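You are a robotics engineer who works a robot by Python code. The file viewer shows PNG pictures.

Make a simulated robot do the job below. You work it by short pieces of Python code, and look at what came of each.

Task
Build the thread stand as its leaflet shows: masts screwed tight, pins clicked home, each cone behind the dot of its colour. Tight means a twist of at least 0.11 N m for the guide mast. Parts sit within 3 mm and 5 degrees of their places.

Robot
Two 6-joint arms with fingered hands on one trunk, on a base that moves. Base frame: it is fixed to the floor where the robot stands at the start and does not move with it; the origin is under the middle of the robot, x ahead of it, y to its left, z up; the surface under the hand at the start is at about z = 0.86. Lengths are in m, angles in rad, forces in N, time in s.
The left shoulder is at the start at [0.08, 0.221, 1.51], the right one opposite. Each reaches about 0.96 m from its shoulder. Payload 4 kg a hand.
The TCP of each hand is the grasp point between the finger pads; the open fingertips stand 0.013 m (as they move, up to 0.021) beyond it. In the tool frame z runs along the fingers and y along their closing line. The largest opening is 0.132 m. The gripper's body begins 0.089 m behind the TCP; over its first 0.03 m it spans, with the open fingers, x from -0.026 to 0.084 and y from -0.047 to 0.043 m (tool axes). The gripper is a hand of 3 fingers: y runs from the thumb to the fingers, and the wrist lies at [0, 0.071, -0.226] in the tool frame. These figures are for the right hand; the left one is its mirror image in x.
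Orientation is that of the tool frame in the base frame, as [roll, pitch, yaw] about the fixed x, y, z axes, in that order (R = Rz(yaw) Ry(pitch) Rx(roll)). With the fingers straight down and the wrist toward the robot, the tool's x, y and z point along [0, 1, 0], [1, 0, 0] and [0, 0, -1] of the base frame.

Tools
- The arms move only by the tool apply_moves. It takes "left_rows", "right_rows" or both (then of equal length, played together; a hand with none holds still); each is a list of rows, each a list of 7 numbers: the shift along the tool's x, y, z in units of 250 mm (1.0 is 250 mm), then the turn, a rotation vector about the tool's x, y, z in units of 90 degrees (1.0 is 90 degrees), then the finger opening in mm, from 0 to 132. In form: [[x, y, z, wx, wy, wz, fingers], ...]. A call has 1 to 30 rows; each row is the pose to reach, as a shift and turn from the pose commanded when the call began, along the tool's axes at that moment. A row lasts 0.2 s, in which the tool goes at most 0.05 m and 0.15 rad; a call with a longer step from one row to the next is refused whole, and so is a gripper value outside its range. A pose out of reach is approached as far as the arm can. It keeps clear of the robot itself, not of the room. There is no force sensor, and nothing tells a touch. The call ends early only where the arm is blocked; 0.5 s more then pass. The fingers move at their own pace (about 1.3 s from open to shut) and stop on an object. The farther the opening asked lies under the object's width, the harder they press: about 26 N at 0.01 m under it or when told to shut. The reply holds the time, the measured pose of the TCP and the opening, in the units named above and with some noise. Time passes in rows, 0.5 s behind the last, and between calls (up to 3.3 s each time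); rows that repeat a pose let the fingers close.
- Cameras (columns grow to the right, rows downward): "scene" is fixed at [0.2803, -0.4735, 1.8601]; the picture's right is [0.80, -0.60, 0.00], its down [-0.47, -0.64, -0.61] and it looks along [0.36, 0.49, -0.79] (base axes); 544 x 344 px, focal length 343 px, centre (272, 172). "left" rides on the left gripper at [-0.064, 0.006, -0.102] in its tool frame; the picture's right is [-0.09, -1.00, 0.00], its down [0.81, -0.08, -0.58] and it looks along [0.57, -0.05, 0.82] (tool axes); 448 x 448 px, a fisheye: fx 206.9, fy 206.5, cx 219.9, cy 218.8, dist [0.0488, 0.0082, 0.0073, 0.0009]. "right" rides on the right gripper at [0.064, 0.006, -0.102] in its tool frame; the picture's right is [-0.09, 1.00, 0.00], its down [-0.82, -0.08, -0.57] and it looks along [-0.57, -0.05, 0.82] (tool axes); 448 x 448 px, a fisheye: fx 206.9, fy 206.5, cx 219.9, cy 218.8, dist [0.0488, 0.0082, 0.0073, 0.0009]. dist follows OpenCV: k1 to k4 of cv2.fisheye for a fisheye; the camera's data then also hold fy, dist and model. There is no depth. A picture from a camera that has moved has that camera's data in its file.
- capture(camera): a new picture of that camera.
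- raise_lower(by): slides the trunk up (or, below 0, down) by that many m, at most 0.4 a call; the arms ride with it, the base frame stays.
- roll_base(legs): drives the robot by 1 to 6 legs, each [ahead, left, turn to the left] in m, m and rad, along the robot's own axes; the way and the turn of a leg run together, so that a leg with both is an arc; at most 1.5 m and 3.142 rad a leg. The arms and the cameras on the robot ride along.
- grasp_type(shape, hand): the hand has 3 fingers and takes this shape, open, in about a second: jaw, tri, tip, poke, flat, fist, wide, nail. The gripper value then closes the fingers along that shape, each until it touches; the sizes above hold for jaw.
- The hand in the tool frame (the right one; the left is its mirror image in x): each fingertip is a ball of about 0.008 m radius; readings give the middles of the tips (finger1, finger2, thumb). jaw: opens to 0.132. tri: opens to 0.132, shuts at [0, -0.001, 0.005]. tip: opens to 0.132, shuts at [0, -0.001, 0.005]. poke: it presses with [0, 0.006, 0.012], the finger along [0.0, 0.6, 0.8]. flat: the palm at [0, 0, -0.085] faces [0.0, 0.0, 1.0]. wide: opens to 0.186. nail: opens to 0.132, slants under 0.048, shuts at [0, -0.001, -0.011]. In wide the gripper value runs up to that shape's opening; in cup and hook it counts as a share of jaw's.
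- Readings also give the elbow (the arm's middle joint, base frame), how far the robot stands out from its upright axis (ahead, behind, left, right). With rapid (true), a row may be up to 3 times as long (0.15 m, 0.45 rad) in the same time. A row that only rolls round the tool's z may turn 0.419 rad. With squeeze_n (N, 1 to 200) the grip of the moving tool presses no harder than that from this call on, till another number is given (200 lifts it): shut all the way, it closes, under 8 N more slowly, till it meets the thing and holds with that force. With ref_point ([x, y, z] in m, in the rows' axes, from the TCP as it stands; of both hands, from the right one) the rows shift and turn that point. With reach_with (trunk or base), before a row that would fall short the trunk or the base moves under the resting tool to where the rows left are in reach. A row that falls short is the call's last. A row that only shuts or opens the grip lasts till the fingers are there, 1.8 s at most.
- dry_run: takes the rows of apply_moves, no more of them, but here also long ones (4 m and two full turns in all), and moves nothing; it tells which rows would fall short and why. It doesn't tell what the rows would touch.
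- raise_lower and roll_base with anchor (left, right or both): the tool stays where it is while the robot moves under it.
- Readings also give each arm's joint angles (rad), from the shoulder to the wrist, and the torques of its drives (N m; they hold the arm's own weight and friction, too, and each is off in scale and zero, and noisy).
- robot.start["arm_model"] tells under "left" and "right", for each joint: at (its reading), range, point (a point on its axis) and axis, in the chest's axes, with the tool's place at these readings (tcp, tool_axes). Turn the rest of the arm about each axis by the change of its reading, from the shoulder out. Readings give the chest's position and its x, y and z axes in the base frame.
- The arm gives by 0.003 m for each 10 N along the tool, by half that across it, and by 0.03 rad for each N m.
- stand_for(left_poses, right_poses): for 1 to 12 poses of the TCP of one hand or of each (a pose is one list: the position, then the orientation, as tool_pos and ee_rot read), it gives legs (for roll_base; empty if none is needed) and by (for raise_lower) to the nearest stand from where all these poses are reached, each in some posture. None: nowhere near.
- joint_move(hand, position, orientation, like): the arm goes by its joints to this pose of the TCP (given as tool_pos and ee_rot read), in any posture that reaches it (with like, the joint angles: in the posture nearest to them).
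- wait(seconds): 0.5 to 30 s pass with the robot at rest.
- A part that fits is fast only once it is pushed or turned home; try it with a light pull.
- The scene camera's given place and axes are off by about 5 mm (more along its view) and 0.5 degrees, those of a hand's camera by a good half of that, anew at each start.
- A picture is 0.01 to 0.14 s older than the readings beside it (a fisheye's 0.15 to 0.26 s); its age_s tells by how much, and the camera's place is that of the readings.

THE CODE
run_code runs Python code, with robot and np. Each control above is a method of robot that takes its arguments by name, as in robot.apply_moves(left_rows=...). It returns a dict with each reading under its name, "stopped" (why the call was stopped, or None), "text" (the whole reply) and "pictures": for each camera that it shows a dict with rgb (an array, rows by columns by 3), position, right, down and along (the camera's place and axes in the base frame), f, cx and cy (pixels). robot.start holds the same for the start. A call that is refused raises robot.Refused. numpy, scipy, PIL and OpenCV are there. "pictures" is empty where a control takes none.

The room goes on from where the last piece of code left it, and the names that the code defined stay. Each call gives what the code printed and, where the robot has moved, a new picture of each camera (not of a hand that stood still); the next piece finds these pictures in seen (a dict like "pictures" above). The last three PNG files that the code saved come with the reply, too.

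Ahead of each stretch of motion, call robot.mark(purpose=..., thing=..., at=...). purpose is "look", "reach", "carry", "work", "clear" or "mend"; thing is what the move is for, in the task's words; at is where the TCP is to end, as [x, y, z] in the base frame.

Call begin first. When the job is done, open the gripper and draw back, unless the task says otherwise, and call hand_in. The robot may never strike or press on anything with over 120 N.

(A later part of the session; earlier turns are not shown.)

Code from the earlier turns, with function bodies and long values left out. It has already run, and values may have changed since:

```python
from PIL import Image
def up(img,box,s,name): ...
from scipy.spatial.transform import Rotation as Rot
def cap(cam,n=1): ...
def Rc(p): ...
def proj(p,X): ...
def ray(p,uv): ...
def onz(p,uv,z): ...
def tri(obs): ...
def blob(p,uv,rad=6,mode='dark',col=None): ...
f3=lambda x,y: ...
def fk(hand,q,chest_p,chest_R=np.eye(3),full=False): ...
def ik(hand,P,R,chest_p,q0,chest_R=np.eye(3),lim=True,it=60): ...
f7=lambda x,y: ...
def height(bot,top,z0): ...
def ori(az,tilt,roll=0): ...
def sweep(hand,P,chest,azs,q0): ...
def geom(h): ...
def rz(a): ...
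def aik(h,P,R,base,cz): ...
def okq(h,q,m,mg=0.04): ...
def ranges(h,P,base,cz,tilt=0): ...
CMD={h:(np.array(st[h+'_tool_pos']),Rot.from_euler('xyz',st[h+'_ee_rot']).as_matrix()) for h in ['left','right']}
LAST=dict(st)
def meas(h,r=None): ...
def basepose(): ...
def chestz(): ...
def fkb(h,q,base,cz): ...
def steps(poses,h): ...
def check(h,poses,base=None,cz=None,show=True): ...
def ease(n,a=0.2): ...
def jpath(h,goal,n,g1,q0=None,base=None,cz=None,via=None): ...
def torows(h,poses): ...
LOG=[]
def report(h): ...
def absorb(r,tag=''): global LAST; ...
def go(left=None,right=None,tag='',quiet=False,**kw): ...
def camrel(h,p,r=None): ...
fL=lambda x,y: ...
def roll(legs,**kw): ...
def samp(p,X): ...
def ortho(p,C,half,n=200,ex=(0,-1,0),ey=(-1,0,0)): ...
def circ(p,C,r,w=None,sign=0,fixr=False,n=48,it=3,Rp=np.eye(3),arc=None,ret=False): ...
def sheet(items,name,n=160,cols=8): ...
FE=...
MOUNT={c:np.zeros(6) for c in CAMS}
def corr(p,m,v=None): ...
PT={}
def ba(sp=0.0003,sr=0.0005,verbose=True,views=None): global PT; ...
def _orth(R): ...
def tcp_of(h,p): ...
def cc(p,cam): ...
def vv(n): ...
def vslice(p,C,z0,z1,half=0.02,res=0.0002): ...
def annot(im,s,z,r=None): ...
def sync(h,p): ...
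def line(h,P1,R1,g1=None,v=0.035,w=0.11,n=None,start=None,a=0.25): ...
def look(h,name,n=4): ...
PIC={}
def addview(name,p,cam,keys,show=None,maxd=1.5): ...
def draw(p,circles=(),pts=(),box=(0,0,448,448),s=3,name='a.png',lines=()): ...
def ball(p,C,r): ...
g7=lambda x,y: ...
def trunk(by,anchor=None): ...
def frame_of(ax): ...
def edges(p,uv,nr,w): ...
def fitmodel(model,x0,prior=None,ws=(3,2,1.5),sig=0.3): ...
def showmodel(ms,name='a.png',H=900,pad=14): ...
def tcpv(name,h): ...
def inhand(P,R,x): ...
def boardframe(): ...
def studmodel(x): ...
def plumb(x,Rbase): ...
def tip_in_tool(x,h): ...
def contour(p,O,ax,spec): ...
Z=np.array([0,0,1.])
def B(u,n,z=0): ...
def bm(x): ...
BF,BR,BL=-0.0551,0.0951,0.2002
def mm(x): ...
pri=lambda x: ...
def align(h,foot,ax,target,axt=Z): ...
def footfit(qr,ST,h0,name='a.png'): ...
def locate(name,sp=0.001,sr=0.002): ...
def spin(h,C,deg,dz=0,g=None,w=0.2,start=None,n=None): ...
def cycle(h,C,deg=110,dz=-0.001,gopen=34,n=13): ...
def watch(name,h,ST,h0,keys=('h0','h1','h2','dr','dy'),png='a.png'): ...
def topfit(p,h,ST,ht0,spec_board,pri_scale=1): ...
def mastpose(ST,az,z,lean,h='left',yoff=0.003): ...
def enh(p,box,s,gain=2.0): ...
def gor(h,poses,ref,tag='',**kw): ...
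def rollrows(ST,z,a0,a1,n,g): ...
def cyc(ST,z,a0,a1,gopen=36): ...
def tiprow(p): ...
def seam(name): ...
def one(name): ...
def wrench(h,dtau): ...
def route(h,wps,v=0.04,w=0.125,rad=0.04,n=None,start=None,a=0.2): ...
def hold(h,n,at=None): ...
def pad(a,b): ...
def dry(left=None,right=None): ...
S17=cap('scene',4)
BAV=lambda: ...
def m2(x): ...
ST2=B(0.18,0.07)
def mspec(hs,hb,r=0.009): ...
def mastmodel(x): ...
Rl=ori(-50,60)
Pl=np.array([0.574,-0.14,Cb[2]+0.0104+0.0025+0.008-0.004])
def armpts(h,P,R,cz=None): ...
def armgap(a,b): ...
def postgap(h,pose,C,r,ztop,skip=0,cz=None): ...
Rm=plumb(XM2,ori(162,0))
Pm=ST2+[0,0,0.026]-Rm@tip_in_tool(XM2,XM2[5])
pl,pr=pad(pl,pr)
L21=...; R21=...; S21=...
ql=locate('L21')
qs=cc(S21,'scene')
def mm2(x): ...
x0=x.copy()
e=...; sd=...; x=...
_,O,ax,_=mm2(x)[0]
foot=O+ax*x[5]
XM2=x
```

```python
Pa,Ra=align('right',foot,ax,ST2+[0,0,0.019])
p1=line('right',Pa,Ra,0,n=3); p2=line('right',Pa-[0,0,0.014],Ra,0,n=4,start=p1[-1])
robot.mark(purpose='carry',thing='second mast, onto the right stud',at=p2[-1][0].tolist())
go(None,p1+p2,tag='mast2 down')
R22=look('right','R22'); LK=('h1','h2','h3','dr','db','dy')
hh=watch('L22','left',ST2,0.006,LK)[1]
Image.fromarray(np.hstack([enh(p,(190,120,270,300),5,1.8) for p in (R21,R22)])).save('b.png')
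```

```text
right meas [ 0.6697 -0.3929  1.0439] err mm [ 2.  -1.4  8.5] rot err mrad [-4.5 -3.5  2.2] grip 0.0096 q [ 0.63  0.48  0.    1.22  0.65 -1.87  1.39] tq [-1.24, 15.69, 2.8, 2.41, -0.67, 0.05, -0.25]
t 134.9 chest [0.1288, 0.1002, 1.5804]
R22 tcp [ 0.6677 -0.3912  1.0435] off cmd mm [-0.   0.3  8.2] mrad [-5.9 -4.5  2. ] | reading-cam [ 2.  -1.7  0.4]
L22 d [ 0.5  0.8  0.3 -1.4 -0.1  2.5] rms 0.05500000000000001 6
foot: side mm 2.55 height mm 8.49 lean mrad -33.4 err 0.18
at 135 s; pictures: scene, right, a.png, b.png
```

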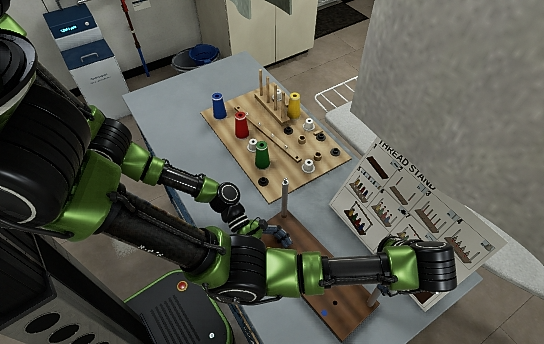

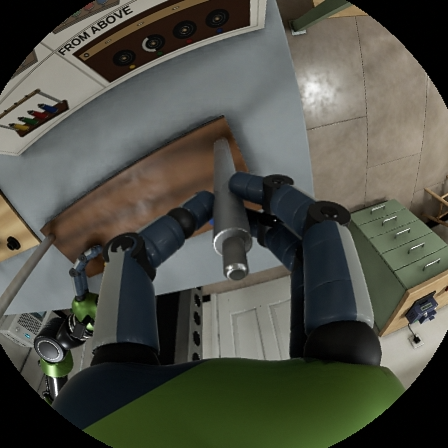

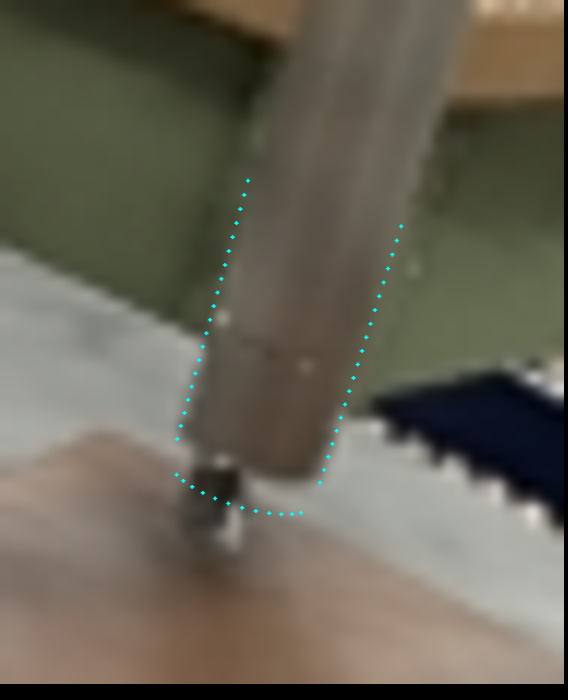

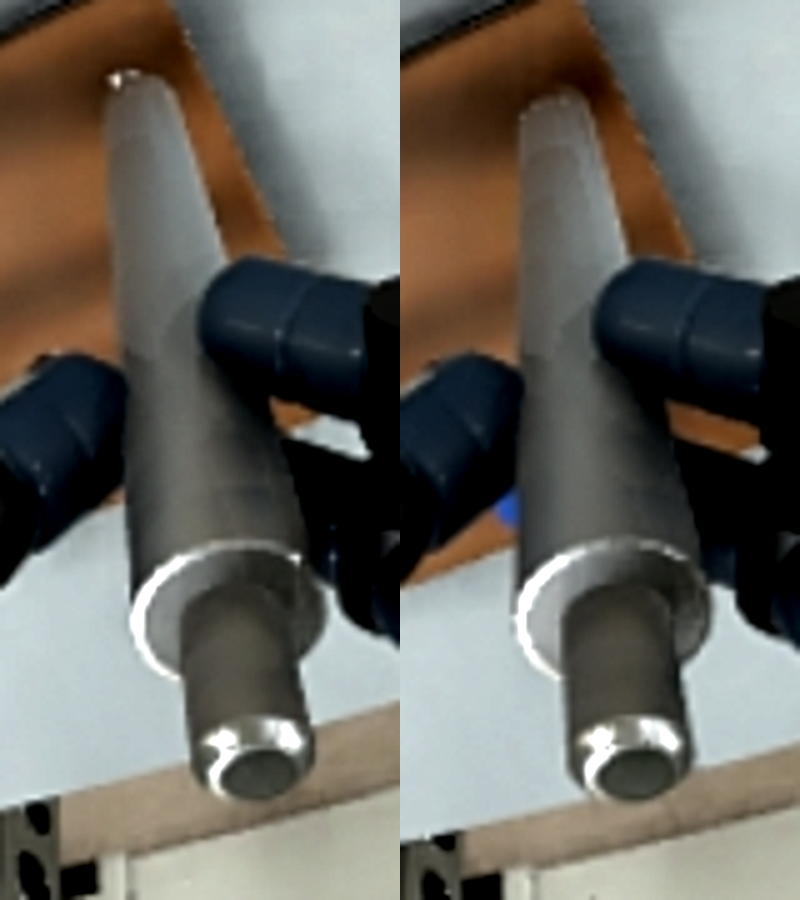

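```python
def mastfit(Rp,Lname,Sp,x0,name='a.png',ws=(3,2,1.5),top=0.04):
    ql=vv(Lname); qs=cc(Sp,'scene')
    def m(x):
        d=x[6:12]; q=corr(Rp,MOUNT['right'],d); P,R=tcp_of('right',corr(Rp,np.zeros(6),d)); O,ax=inhand(P,R,x); hs,hb,r=x[4],x[5],0.009
        return [(q,O,ax,mspec(hs,hb)+[('l',B(0.195,BR),B(-0.17,BR),30),('l',B(BL,BR-0.004),B(BL,0.0),16),('l',B(-BL,0.04),B(-BL,-0.02),6)]),
            (ql,O,ax,[('s',hb+0.003,r,hb+top,r,1,12),('s',hb+0.003,r,hb+top,r,-1,12),('c',hb,r,-50,50,8)]),
            (qs,O,ax,[('s',hb+0.005,r,hb+0.04,r,1,8),('s',hb+0.005,r,hb+0.04,r,-1,8),('c',hb,r,-50,50,5)]),
            (ql,ST2,Z,[('s',0.002,0.004,0.01,0.004,1,5),('s',0.002,0.004,0.01,0.004,-1,5)])]
    x,sd,e=fitmodel(m,np.r_[x0[:6],np.zeros(6)],prior=lambda x:np.r_[x[0]/0.001,(x[4]-x[5]-0.185)/0.0007,x[6:9]/0.001,x[9:12]/0.002],ws=ws); print((x*1000).round(1),round(e,2))
    showmodel(m(x),name,H=600); _,O,ax,_=m(x)[0]; foot=O+ax*x[5]; print('foot-stud mm',(foot-ST2)*1000,'axis',ax)
    P,R=tcp_of('right',corr(Rp,np.zeros(6),x[6:12])); print('tcp off cmd',((P-CMD['right'][0])*1000).round(1),(Rot.from_matrix(R@CMD['right'][1].T).as_rotvec()*1000).round(1))
    return x,foot,ax
S22=cap('scene',4)
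x22,foot22,ax22=mastfit(R22,'L22',S22,[-0.0004,0.0048,-0.025,-0.025,0.035,-0.150])
Image.fromarray(np.hstack([enh(p,(275,25,325,85),10,1.5) for p in (L21,PIC['L22'])])).save('b.png')
```

```text
[  -0.1    4.5  -14.   -25.4   33.8 -151.     0.7    0.2   -1.9   -0.9    0.1   -0.6] 0.13
foot-stud mm [-1.2681 -2.4042 12.235 ] axis [0.017  0.0185 0.9997]
tcp off cmd [ 0.5 -0.7 10. ] [-5.3 -3.8  2.4]
at 135 s; pictures: a.png, b.png
```

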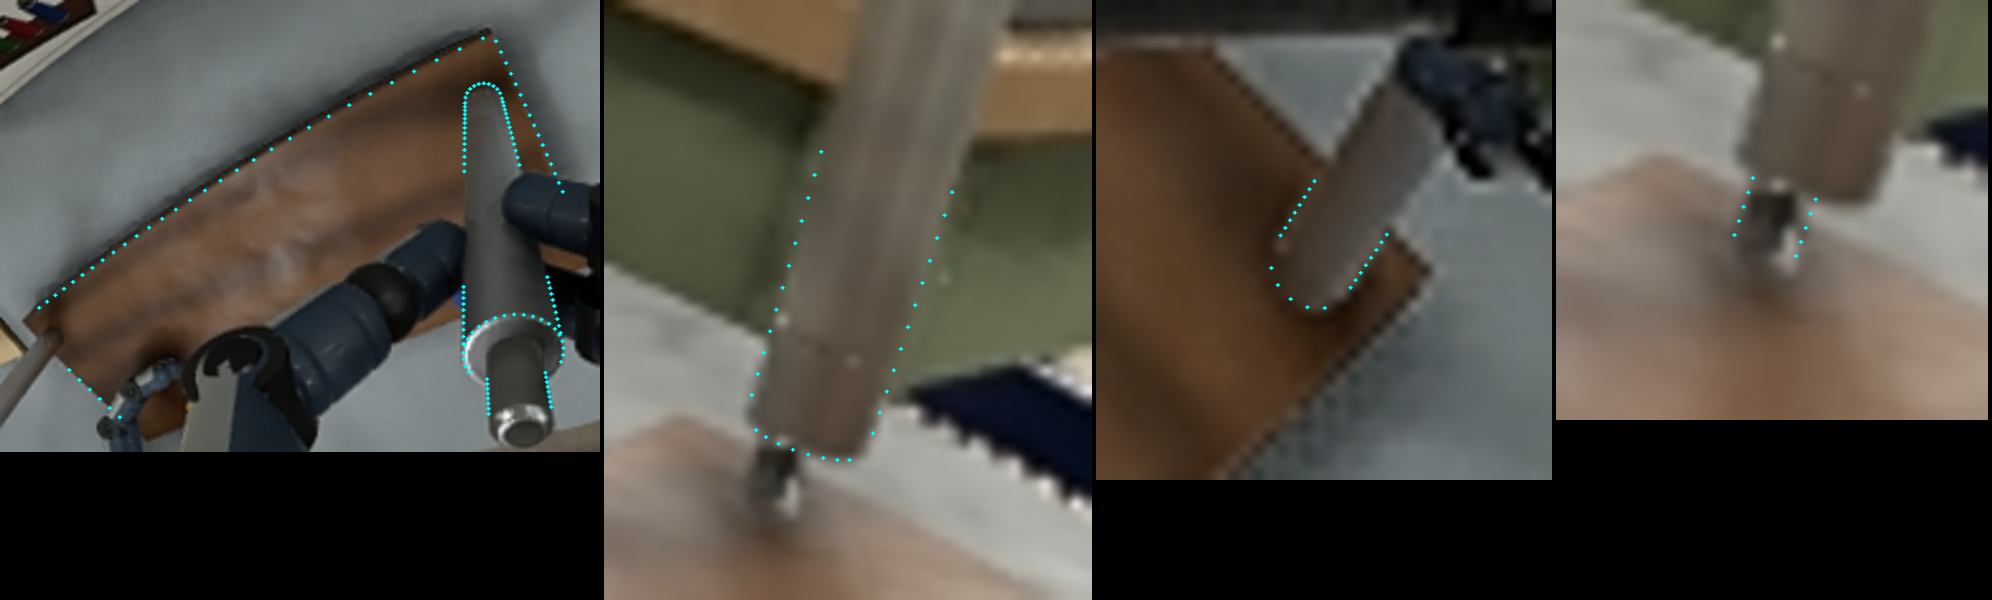

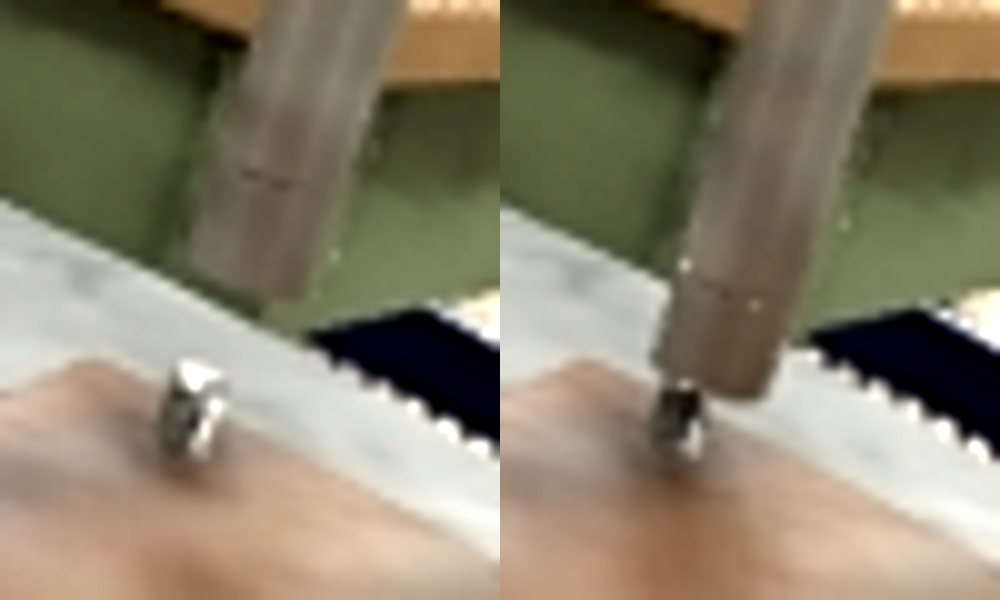

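```python
P,R=CMD['right']
robot.mark(purpose='mend',thing='second mast, lift it off the top of the stud',at=(P+[0,0,0.011]).tolist())
go(None,line('right',P+[0,0,0.011],R,0,n=3),tag='mast2 up')
R23=look('right','R23'); L23=cap('left',6); S23=cap('scene',4)
addview('L23',L23,'left',list(LK),None,maxd=6); locate('L23')
x23,foot,ax=mastfit(R23,'L23',S23,[-0.0004,0.0048,-0.005,-0.04,0.034,-0.151],ws=(3,2,1.5,1.2))
Image.fromarray(np.hstack([enh(p,(190,120,270,300),5,1.8) for p in (R21,R22,R23)])).save('b.png')
```

```text
right meas [ 0.6695 -0.3925  1.0484] err mm [ 1.8 -1.   2. ] rot err mrad [-3.9  1.5  5.2] grip 0.0095 q [ 0.64  0.48  0.    1.25  0.65 -1.89  1.4 ] tq [-0.27, 25.98, 1.85, 4.86, 0.26, -0.28, -0.16]
t 136.0 chest [0.1292, 0.0973, 1.5806]
R23 tcp [ 0.6671 -0.393   1.0486] off cmd mm [-0.7 -1.5  2.2] mrad [-3.9 -0.1  2.1] | reading-cam [ 2.4  0.5 -0.2]
L23 d [ 0.5  0.6 -0.3 -0.4  1.6  1.6] rms 0.063 6
[  -0.     4.3   -4.6   -9.2   33.6 -151.2   -0.1    0.3   -0.6    0.5   -1.1   -0.4] 0.12
foot-stud mm [-1.8717 -5.2944 15.9129] axis [0.0159 0.0345 0.9993]
tcp off cmd [-0.4 -1.3  2.8] [-3.  -1.   1.8]
at 136 s; pictures: scene, right, a.png, b.png
```

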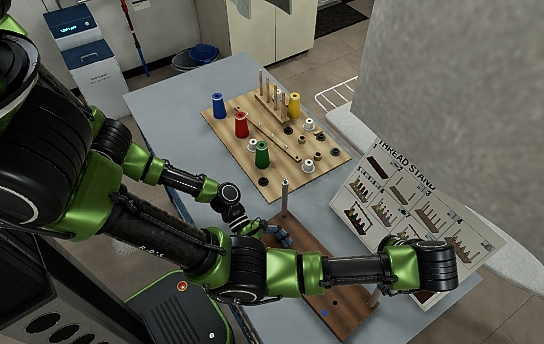

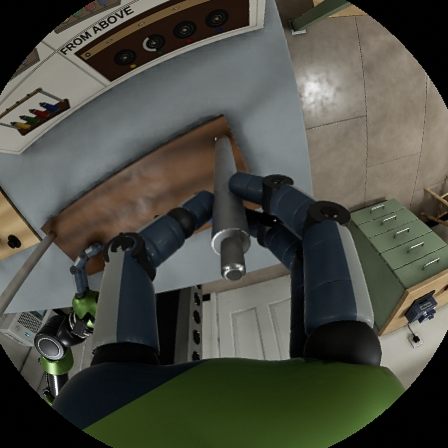

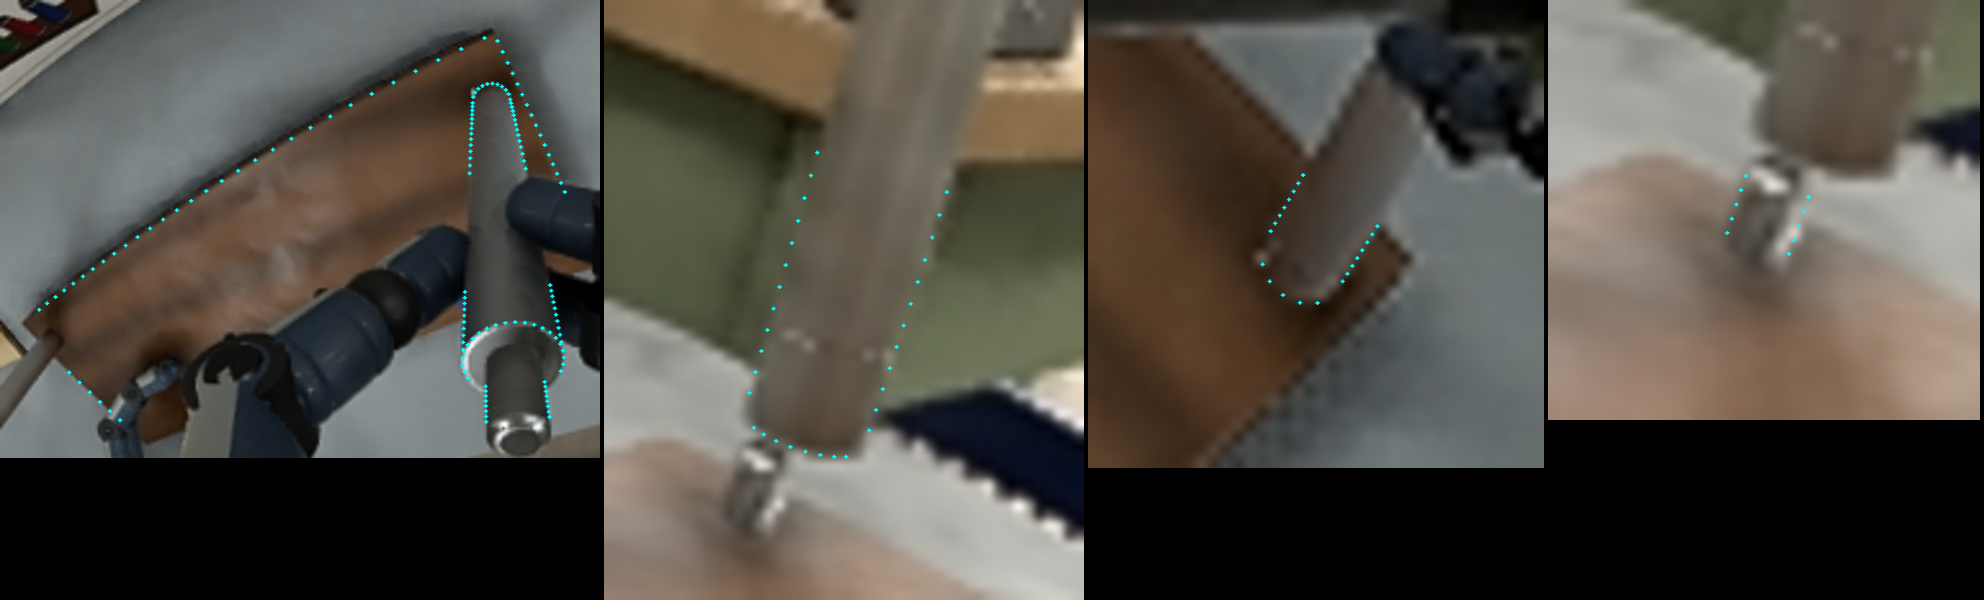

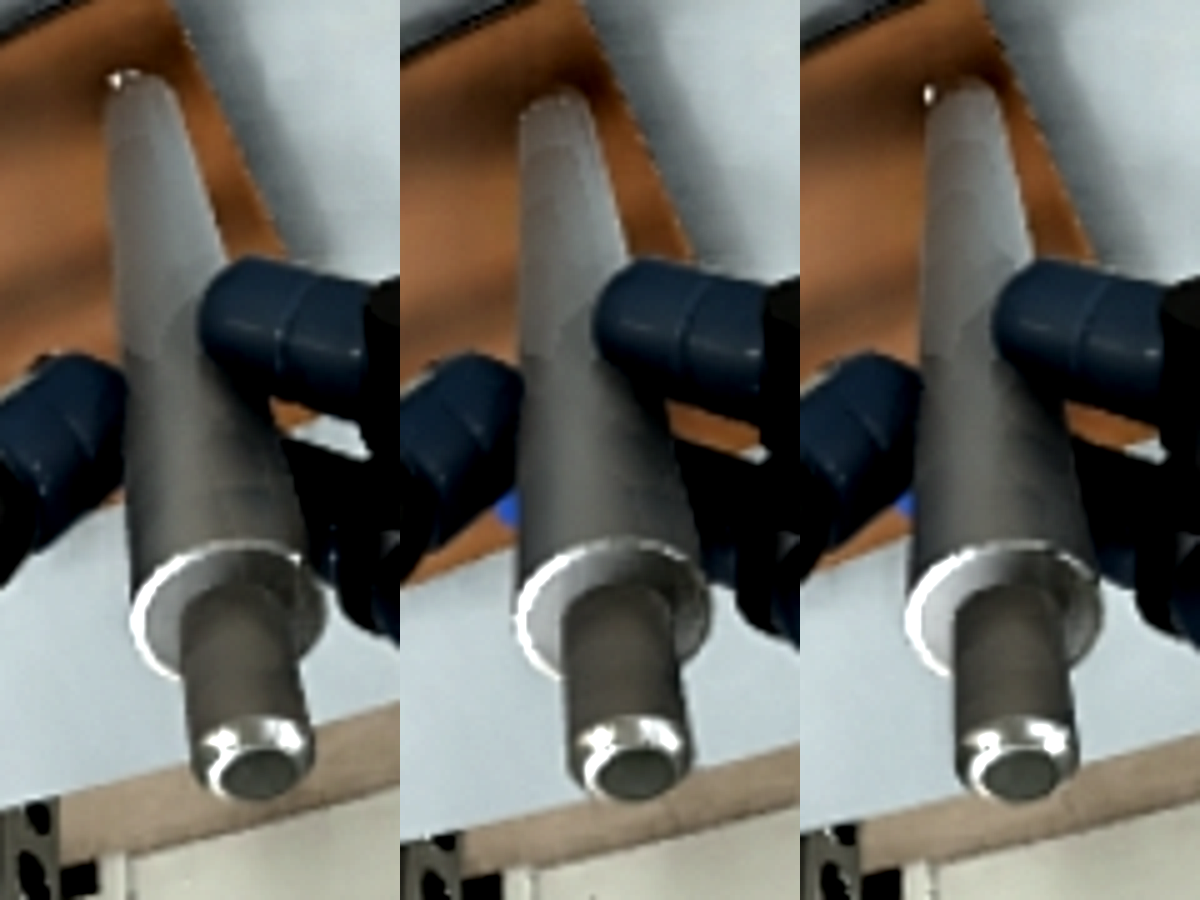

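```python
Pa,Ra=align('right',foot,ax,ST2+[0,0,0.0155])
robot.mark(purpose='mend',thing='second mast, line it up over the stud',at=Pa.tolist())
go(None,line('right',Pa,Ra,0,n=4),tag='mast2 align')
R24=look('right','R24'); L24=cap('left',6); S24=cap('scene',4)
addview('L24',L24,'left',list(LK),None,maxd=6); locate('L24')
x24,foot,ax=mastfit(R24,'L24',S24,x23,ws=(3,2,1.5,1.2)); print(LAST['right_fingertips'])
```

```text
right meas [ 0.6693 -0.392   1.0482] err mm [ 2.  -0.7  1.9] rot err mrad [-3.8  4.1  3.2] grip 0.0091 q [ 0.65  0.48  0.    1.23  0.68 -1.89  1.39] tq [-0.55, 25.67, 2.25, 4.9, 0.48, -0.33, -0.19]
t 137.1 chest [0.1289, 0.0974, 1.5807]
R24 tcp [ 0.667  -0.3918  1.0491] off cmd mm [-0.3 -0.4  2.8] mrad [-1.9  2.8  1.8] | reading-cam [ 2.3 -0.2 -0.9]
L24 d [ 0.4  0.6 -0.3 -0.5  2.5  1.9] rms 0.065 6
[   0.2    4.3   -1.5  -11.3   33.9 -149.8   -0.2   -0.6    0.9    4.8    3.9    3. ] 0.11
foot-stud mm [ 0.9845 -0.2673 15.5596] axis [-0.0022  0.0043  1.    ]
tcp off cmd [ 0.  -0.9  1.4] [-8.4  0.4  1.6]
[[0.0114, 0.0122, 0.004], [-0.0119, 0.0096, 0.004], [0.0007, -0.0111, 0.0031]]
at 137 s; pictures: scene, a.png
```

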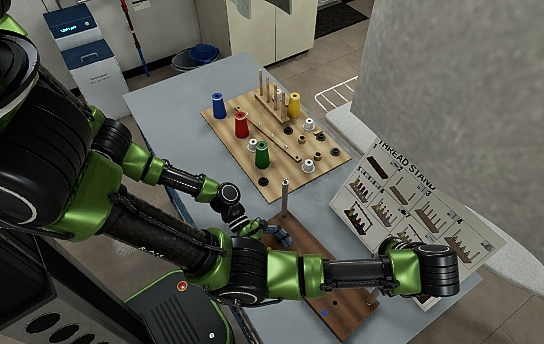

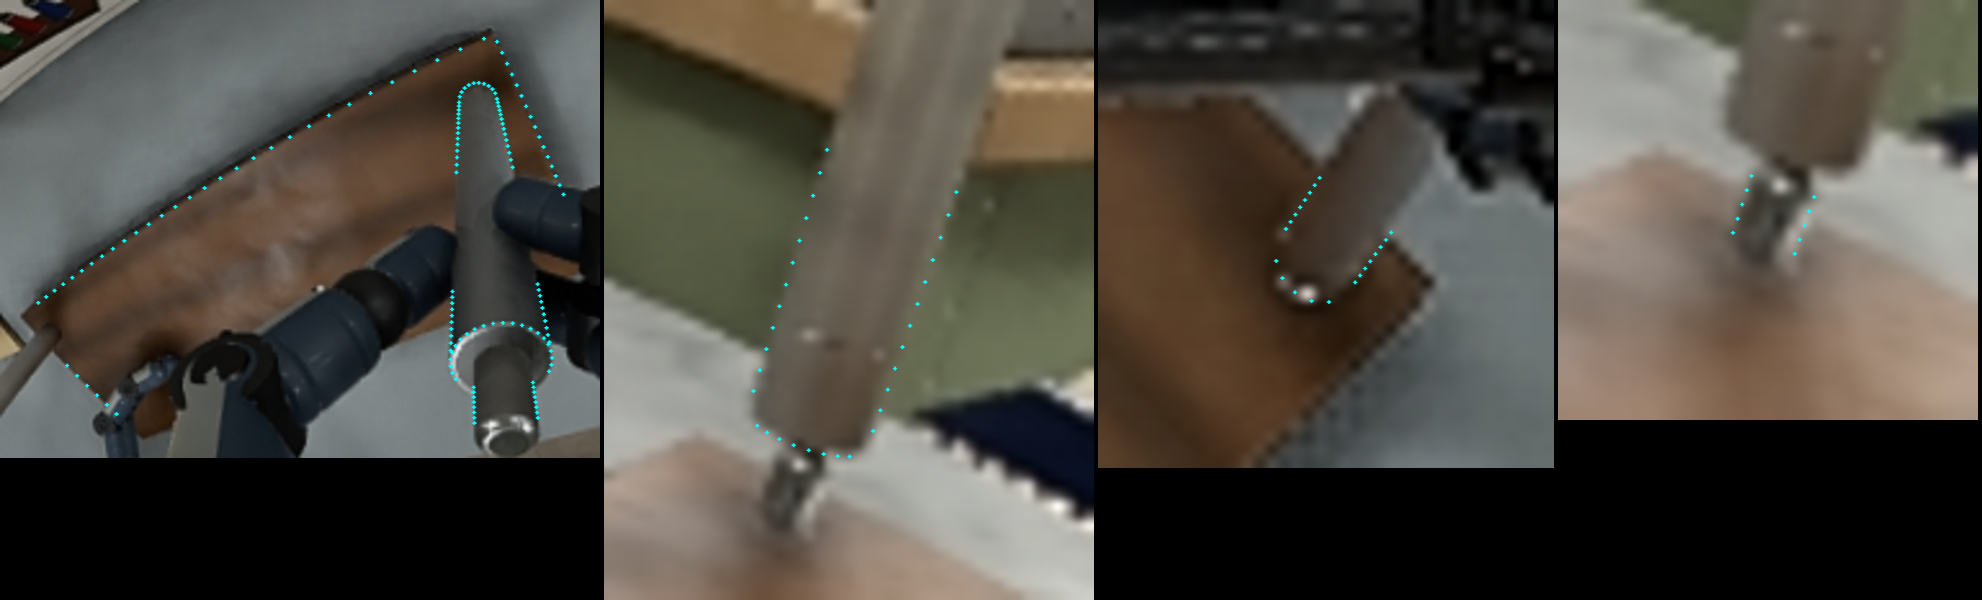

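```python
P,R=CMD['right']; P1=P+[-0.0005,0.00015,-0.002]; P2=P1+[0,0,-0.006]
p1=line('right',P1,R,0,n=1); p2=line('right',P2,R,0,n=4,start=p1[-1])
robot.mark(purpose='carry',thing='second mast, onto the right stud',at=P2.tolist())
go(None,p1+p2,tag='mast2 down')
R25=look('right','R25'); hh=watch('L25','left',ST2,0.008,LK)[1]
Image.fromarray(np.hstack([enh(p,(275,25,325,85),10,1.5) for p in (L24,PIC['L25'])])).save('b.png')
```

```text
right meas [ 0.6675 -0.3926  1.0411] err mm [ 0.7 -1.4  2.8] rot err mrad [-1.9  3.4  3.2] grip 0.0091 q [ 0.65  0.48  0.    1.21  0.68 -1.88  1.38] tq [-0.84, 24.47, 2.26, 6.14, 0.3, 0.0, -0.31]
t 138.4 chest [0.129, 0.0972, 1.5807]
R25 tcp [ 0.6656 -0.3924  1.0406] off cmd mm [-1.2 -1.3  2.3] mrad [-1.2  3.8  2.9] | reading-cam [ 1.9 -0.2  0.5]
L25 d [ 0.3  0.7 -0.4 -0.3  2.3  1.9] rms 0.08600000000000001 6
foot: side mm -0.56 height mm 8.30 lean mrad -4.2 err 0.08
at 138 s; pictures: scene, right, a.png, b.png
```

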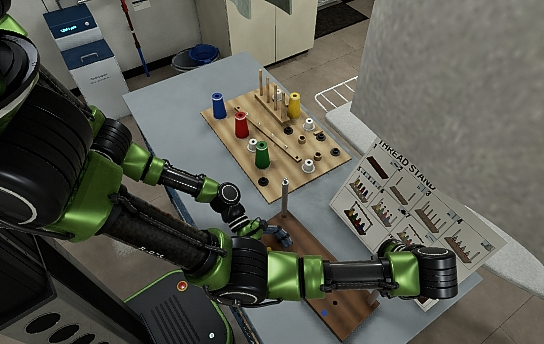

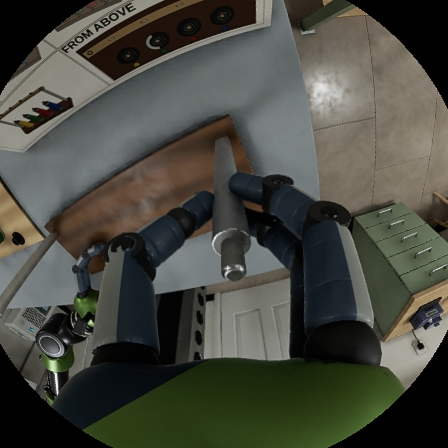

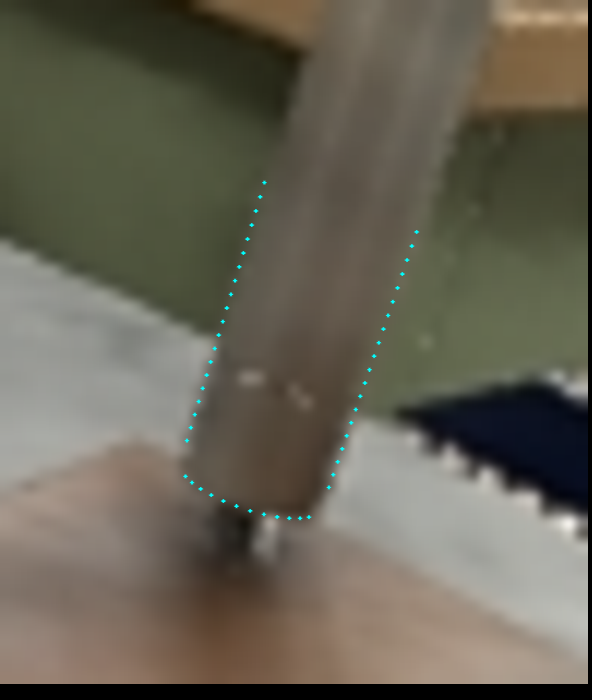

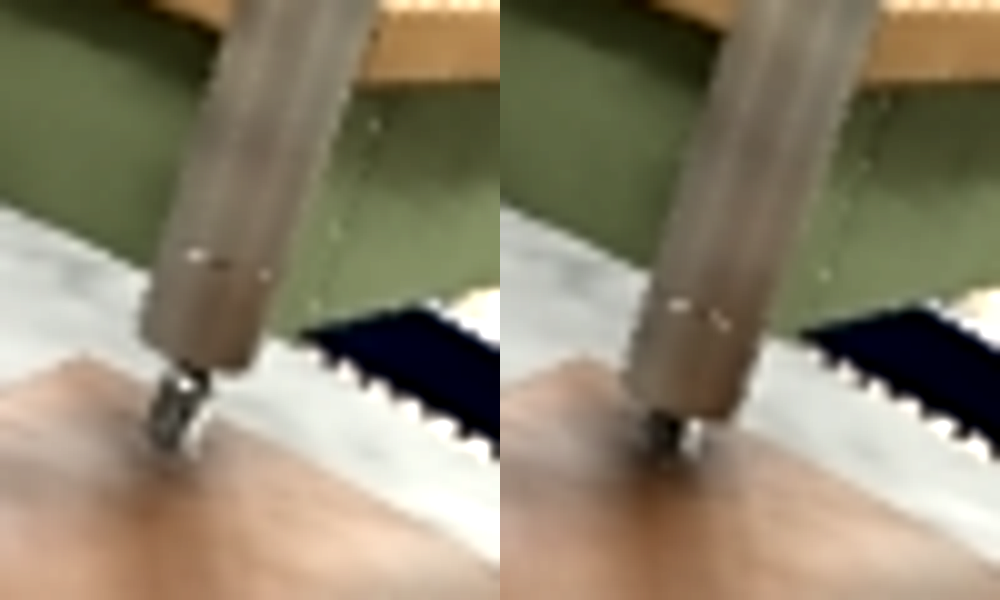

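```python
AX2=ST2+[0.0003,0.0008,0]
P,R=CMD['right']; p1=line('right',P+[0,0,-0.004],R,0,n=2)
p=p1+spin('right',AX2,-90,-0.001,w=0.14,start=p1[-1])
if dry(None,p):
    robot.mark(purpose='work',thing='screw the second mast onto its stud',at=p[-1][0].tolist())
    go(None,p,tag='m2 stroke1'); R26=look('right','R26'); hh=watch('L26','left',ST2,0.0055,LK)[1]; print(LAST['right_fingertips'])
```

```text
right rows 16 bad 0 max step [0.002  0.1319]
['every row is in reach']
right meas [ 0.6725 -0.3974  1.0377] err mm [ 1.9 -0.4  4.4] rot err mrad [-0.9 -5.1  2. ] grip 0.009 q [ 0.56  0.25  0.    1.54  0.18 -1.12  2.86] tq [-1.49, 18.91, 2.84, 4.86, -0.22, 0.67, -0.23]
t 142.1 chest [0.1282, 0.0986, 1.5804]
R26 tcp [ 0.6704 -0.3969  1.0379] off cmd mm [-0.2  0.   4.6] mrad [-1.4 -6.1  1.6] | reading-cam [ 2.1 -0.5 -0.2]
L26 d [ 0.4  1.1 -0.5 -0.6  1.9  2.3] rms 0.065 6
foot: side mm 0.08 height mm 5.01 lean mrad -18.2 err 0.11
[[0.0114, 0.0122, 0.004], [-0.0119, 0.0096, 0.004], [-0.0004, -0.0099, 0.0028]]
at 142 s; pictures: scene, right, a.png
```

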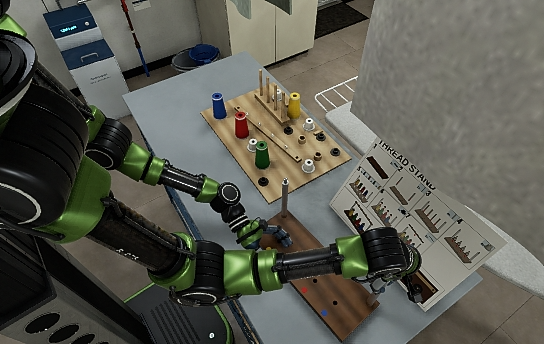

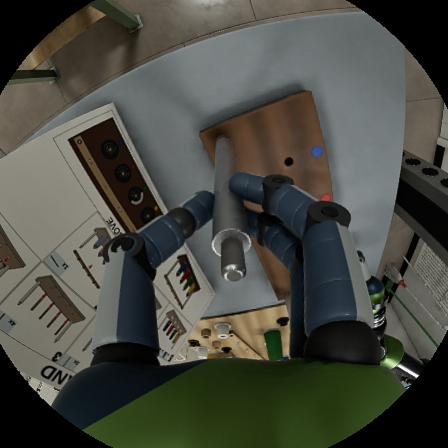

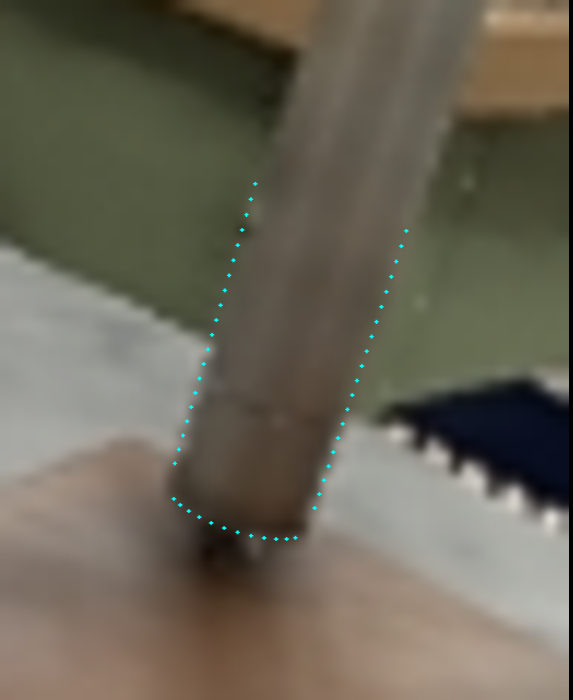

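```python
AX2=ST2+[-0.0003,0.0004,0]; zt=1.021; A0,A1=175,70
P,R=CMD['right']; p=[(P,R,36),(*mastpose(AX2,73,zt+0.004,0),36),(*mastpose(AX2,73,zt,0),36)]+rollrows(AX2,zt,73,A0,5,36)+[(*mastpose(AX2,A0,zt,0),0)]+rollrows(AX2,zt,A0,A1,6,0)
def cyc(ST,z,a0,a1,gopen=36):
    return [(*mastpose(ST,a1,z,0),gopen)]+rollrows(ST,z,a1,a0,5,gopen)+[(*mastpose(ST,a0,z,0),0)]+rollrows(ST,z,a0,a1,6,0)
def tiprowR(p):
    im=p['rgb'].astype(float).mean(2); col=im[285:335,228:236].mean(1); return col
RS=[]
def after(name):
    global hh
    hh=watch(name,'left',ST2,hh-0.0005,LK)[1]; RS.append(cap('right',12)); print(LAST['right_fingertips'])
    Image.fromarray(np.hstack([enh(p,(200,135,260,325),5,2.0) for p in RS[-5:]])).save('b.png')
if dry(None,p):
    gor('right',p+cyc(AX2,zt,A0,A1),[0,0.003,0],'m2 stroke'); after('L27')
    for i in range(2):
        gor('right',cyc(AX2,zt,A0,A1)*2,[0,0.003,0],'m2 stroke'); after('L28_%d'%i)
```

```text
right rows 15 bad 0 max step [0.0087 0.356 ]
['every row is in reach']
right meas [ 0.6697 -0.3967  1.0212] err mm [1.7 0.7 0.2] rot err mrad [ 2.5 -4.7  1.9] grip 0.0105 q [ 0.56  0.23  0.    1.52  0.17 -1.07  2.89] tq [3.76, 23.06, 2.43, 7.8, -1.84, 0.6, -0.56]
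t 152.3
L27 d [ 1.1  1.7 -0.5 -0.6  3.7  3.1] rms 0.072 6
foot: side mm 0.20 height mm 4.52 lean mrad -25.8 err 0.1
[[0.0115, 0.0115, 0.0042], [-0.0117, 0.0093, 0.0035], [-0.0006, -0.0123, 0.0021]]
right meas [ 0.67   -0.398   1.0238] err mm [ 2.  -0.6  2.8] rot err mrad [ 0.4 -1.8 -1.1] grip 0.0105 q [ 0.56  0.24  0.    1.52  0.16 -1.07  2.9 ] tq [1.17, 18.72, 2.82, 6.32, -1.11, 0.07, -0.39]
t 163.0
L28_0 d [ 1.   1.7 -0.6 -0.6  3.2  2.7] rms 0.053000000000000005 6
foot: side mm -0.05 height mm 3.93 lean mrad -12.7 err 0.13
[[0.0115, 0.0115, 0.0042], [-0.012, 0.0099, 0.0035], [0.0002, -0.0115, 0.0035]]
right meas [ 0.6706 -0.396   1.0222] err mm [2.6 1.4 1.2] rot err mrad [ 5.  -6.7 -4.2] grip 0.0083 q [ 0.56  0.23  0.    1.52  0.16 -1.06  2.9 ] tq [2.65, 22.18, 2.06, 7.15, -1.74, 0.63, -0.74]
t 173.8
L28_1 d [ 1.2  1.8 -0.7 -0.7  2.9  3.1] rms 0.063 6
foot: side mm 0.33 height mm 3.28 lean mrad -30.9 err 0.11
[[0.0122, 0.0131, 0.005], [-0.0122, 0.0067, 0.0039], [-0.0001, -0.0114, 0.0028]]
at 174 s; pictures: scene, right, a.png, b.png
```

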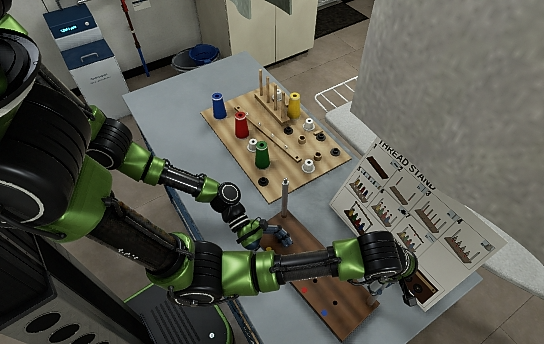

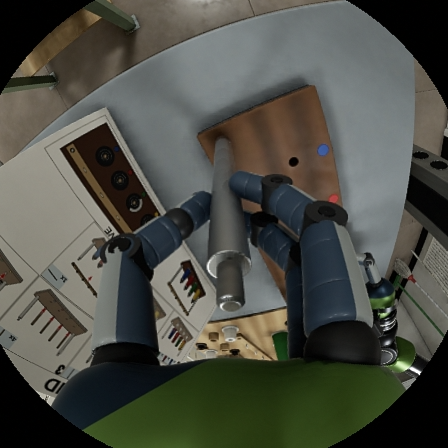

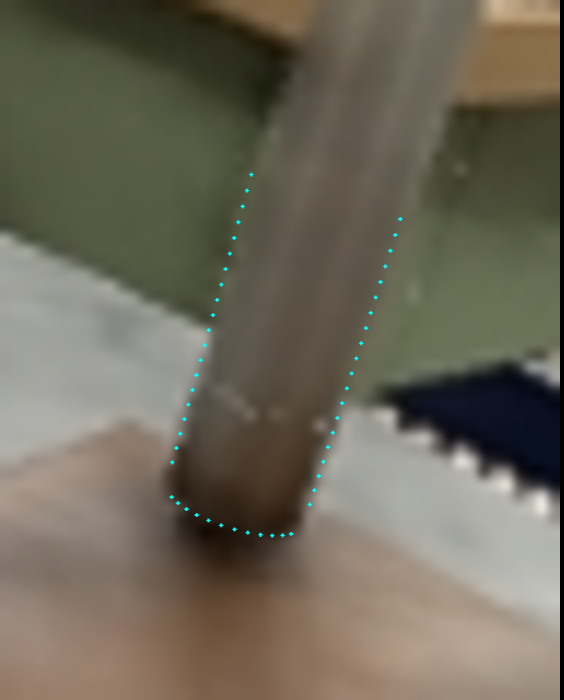

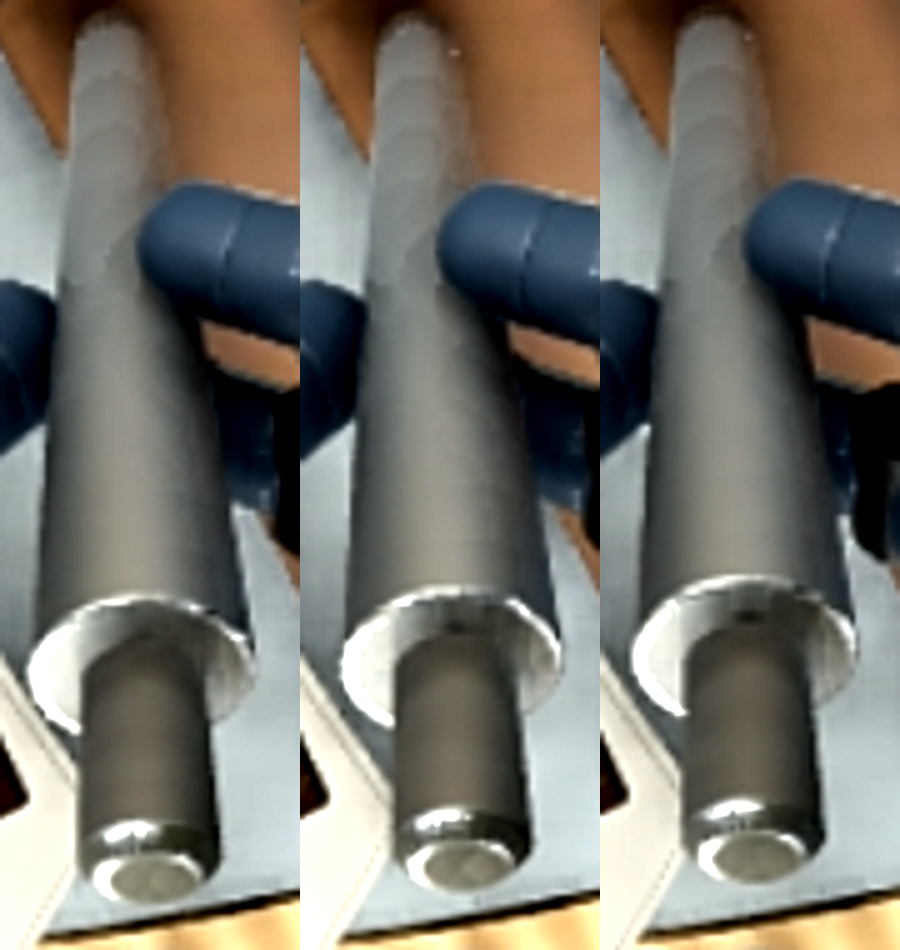

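```python
S29=cap('scene',8); q=cc(S29,'scene'); q0=cc(S17,'scene')
for k in ['h3','db','dr']:
    a=circ(q,PT[k],FE[k][1],sign=FE[k][2]); b=circ(q0,PT[k],FE[k][1],sign=FE[k][2]); print(k,((a['C']-b['C'])*1000).round(2))
Rp=RS[-1]
def mm3(x):
    q=corr(Rp,MOUNT['right'],x[3:9]); ax=np.array([x[0],x[1],1.]); ht=x[2]
    return [(q,ST2,ax,[('c',ht,0.009,-110,110,22),('s',ht-0.003,0.009,ht-0.024,0.009,1,10),('s',ht-0.003,0.009,ht-0.024,0.009,-1,10),('s',ht+0.006,0.005,ht+0.014,0.005,1,8),('s',ht+0.006,0.005,ht+0.014,0.005,-1,8),('s',0.02,0.009,0.08,0.009,1,10),('s',0.02,0.009,0.08,0.009,-1,10),
      ('l',B(0.195,BR),B(0.13,BR),8),('l',B(BL,BR-0.004),B(BL,BF+0.004),20),('l',B(0.195,BF),B(0.06,BF),14)]),(q,PT['h3'],Z,[('c',0,0.0066,0,330,12)]),(q,PT['db'],Z,[('c',0,0.0081,0,330,12)])]
x,sd,e=fitmodel(mm3,np.r_[0.01,0,0.188,np.zeros(6)],prior=lambda x:np.r_[x[:2]/0.02,x[3:6]/0.001,x[6:9]/0.002],ws=(5,3,2,1.5)); print((x*1000).round(1),e)
showmodel(mm3(x)[:1],'a.png',H=900)
print(tcp_of('right',corr(Rp,np.zeros(6),x[3:9]))[0],CMD['right'][0],ST2)
T=np.array([l['r']['right_joint torques'] for l in LOG if l['tag'].startswith('m2 stroke')]); print(T)
```

```text
h3 [-0.04  0.02  0.  ]
db [ 0.1  -0.08  0.  ]
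dr [ 0.26 -0.14  0.  ]
[ -4.5   2.5 187.8   1.1  -1.    0.1   0.4   3.2  -3.2] 0.182414297556272
[ 0.6682 -0.3965  1.0219] [ 0.668  -0.3974  1.021 ] [ 0.6655 -0.3968  0.8824]
[[-1.49 18.91  2.84  4.86 -0.22  0.67 -0.23]
 [ 3.76 23.06  2.43  7.8  -1.84  0.6  -0.56]
 [ 1.17 18.72  2.82  6.32 -1.11  0.07 -0.39]
 [ 2.65 22.18  2.06  7.15 -1.74  0.63 -0.74]]
at 174 s; pictures: a.png
```

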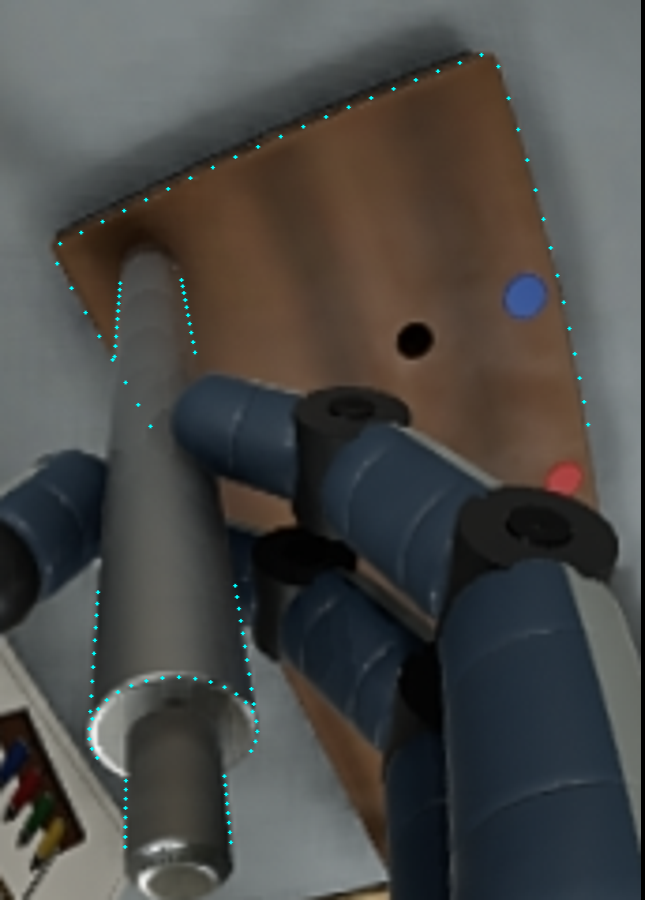

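```python
AX2=AX2+[0,0.0007,0]
def recentre():
    P,R=CMD['right']; return [(P,R,36)]
p=[(CMD['right'][0],CMD['right'][1],36)]+cyc(AX2,zt,A0,A1)+cyc(AX2,zt,A0,A1)
gor('right',p,[0,0.003,0],'m2 stroke'); after('L29')
for i in range(2):
    gor('right',cyc(AX2,zt,A0,A1)*2,[0,0.003,0],'m2 stroke'); after('L30_%d'%i)
    if abs(LAST['right_fingertips'][0][1]-LAST['right_fingertips'][1][1])>0.011: break
```

```text
right meas [ 0.6699 -0.398   1.0223] err mm [ 1.9 -1.3  1.3] rot err mrad [ 1.5 -7.6 -6.2] grip 0.0096 q [ 0.56  0.23  0.    1.52  0.16 -1.07  2.9 ] tq [0.96, 20.24, 2.52, 5.99, -0.76, 0.21, -0.24]
t 184.5
L29 d [ 1.3  1.9 -0.6 -0.4  2.5  3.1] rms 0.05600000000000001 6
foot: side mm 0.09 height mm 2.81 lean mrad -19.4 err 0.1
[[0.0123, 0.012, 0.0052], [-0.012, 0.01, 0.0042], [0.0, -0.0114, 0.0033]]
right meas [ 0.6696 -0.3982  1.0224] err mm [ 1.6 -1.5  1.4] rot err mrad [  1.4 -10.7  -3.2] grip 0.0105 q [ 0.56  0.23  0.    1.52  0.17 -1.06  2.9 ] tq [-1.4, 19.73, 2.18, 6.83, -0.14, 0.13, -0.02]
t 194.5
L30_0 d [ 1.1  2.2 -1.2 -0.   1.8  1.7] rms 0.059 6
foot: side mm -0.04 height mm 0.01 lean mrad -14.5 err 0.12
[[0.0123, 0.012, 0.0052], [-0.0123, 0.0114, 0.0031], [-0.0004, -0.0123, 0.0034]]
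right meas [ 0.6702 -0.3968  1.0217] err mm [ 2.2 -0.1  0.7] rot err mrad [ 2.2 -5.7 -2.1] grip 0.0096 q [ 0.56  0.23  0.    1.52  0.17 -1.07  2.9 ] tq [0.3, 18.6, 3.62, 5.94, -0.85, -0.45, -0.33]
t 205.1
L30_1 d [ 1.3  2.2 -1.1 -0.1  1.5  1.6] rms 0.083 6
foot: side mm 0.11 height mm 0.75 lean mrad -22.9 err 0.12
[[0.0124, 0.013, 0.0039], [-0.0123, 0.01, 0.0042], [0.0005, -0.0113, 0.0026]]
at 205 s; pictures: scene, a.png, b.png
```

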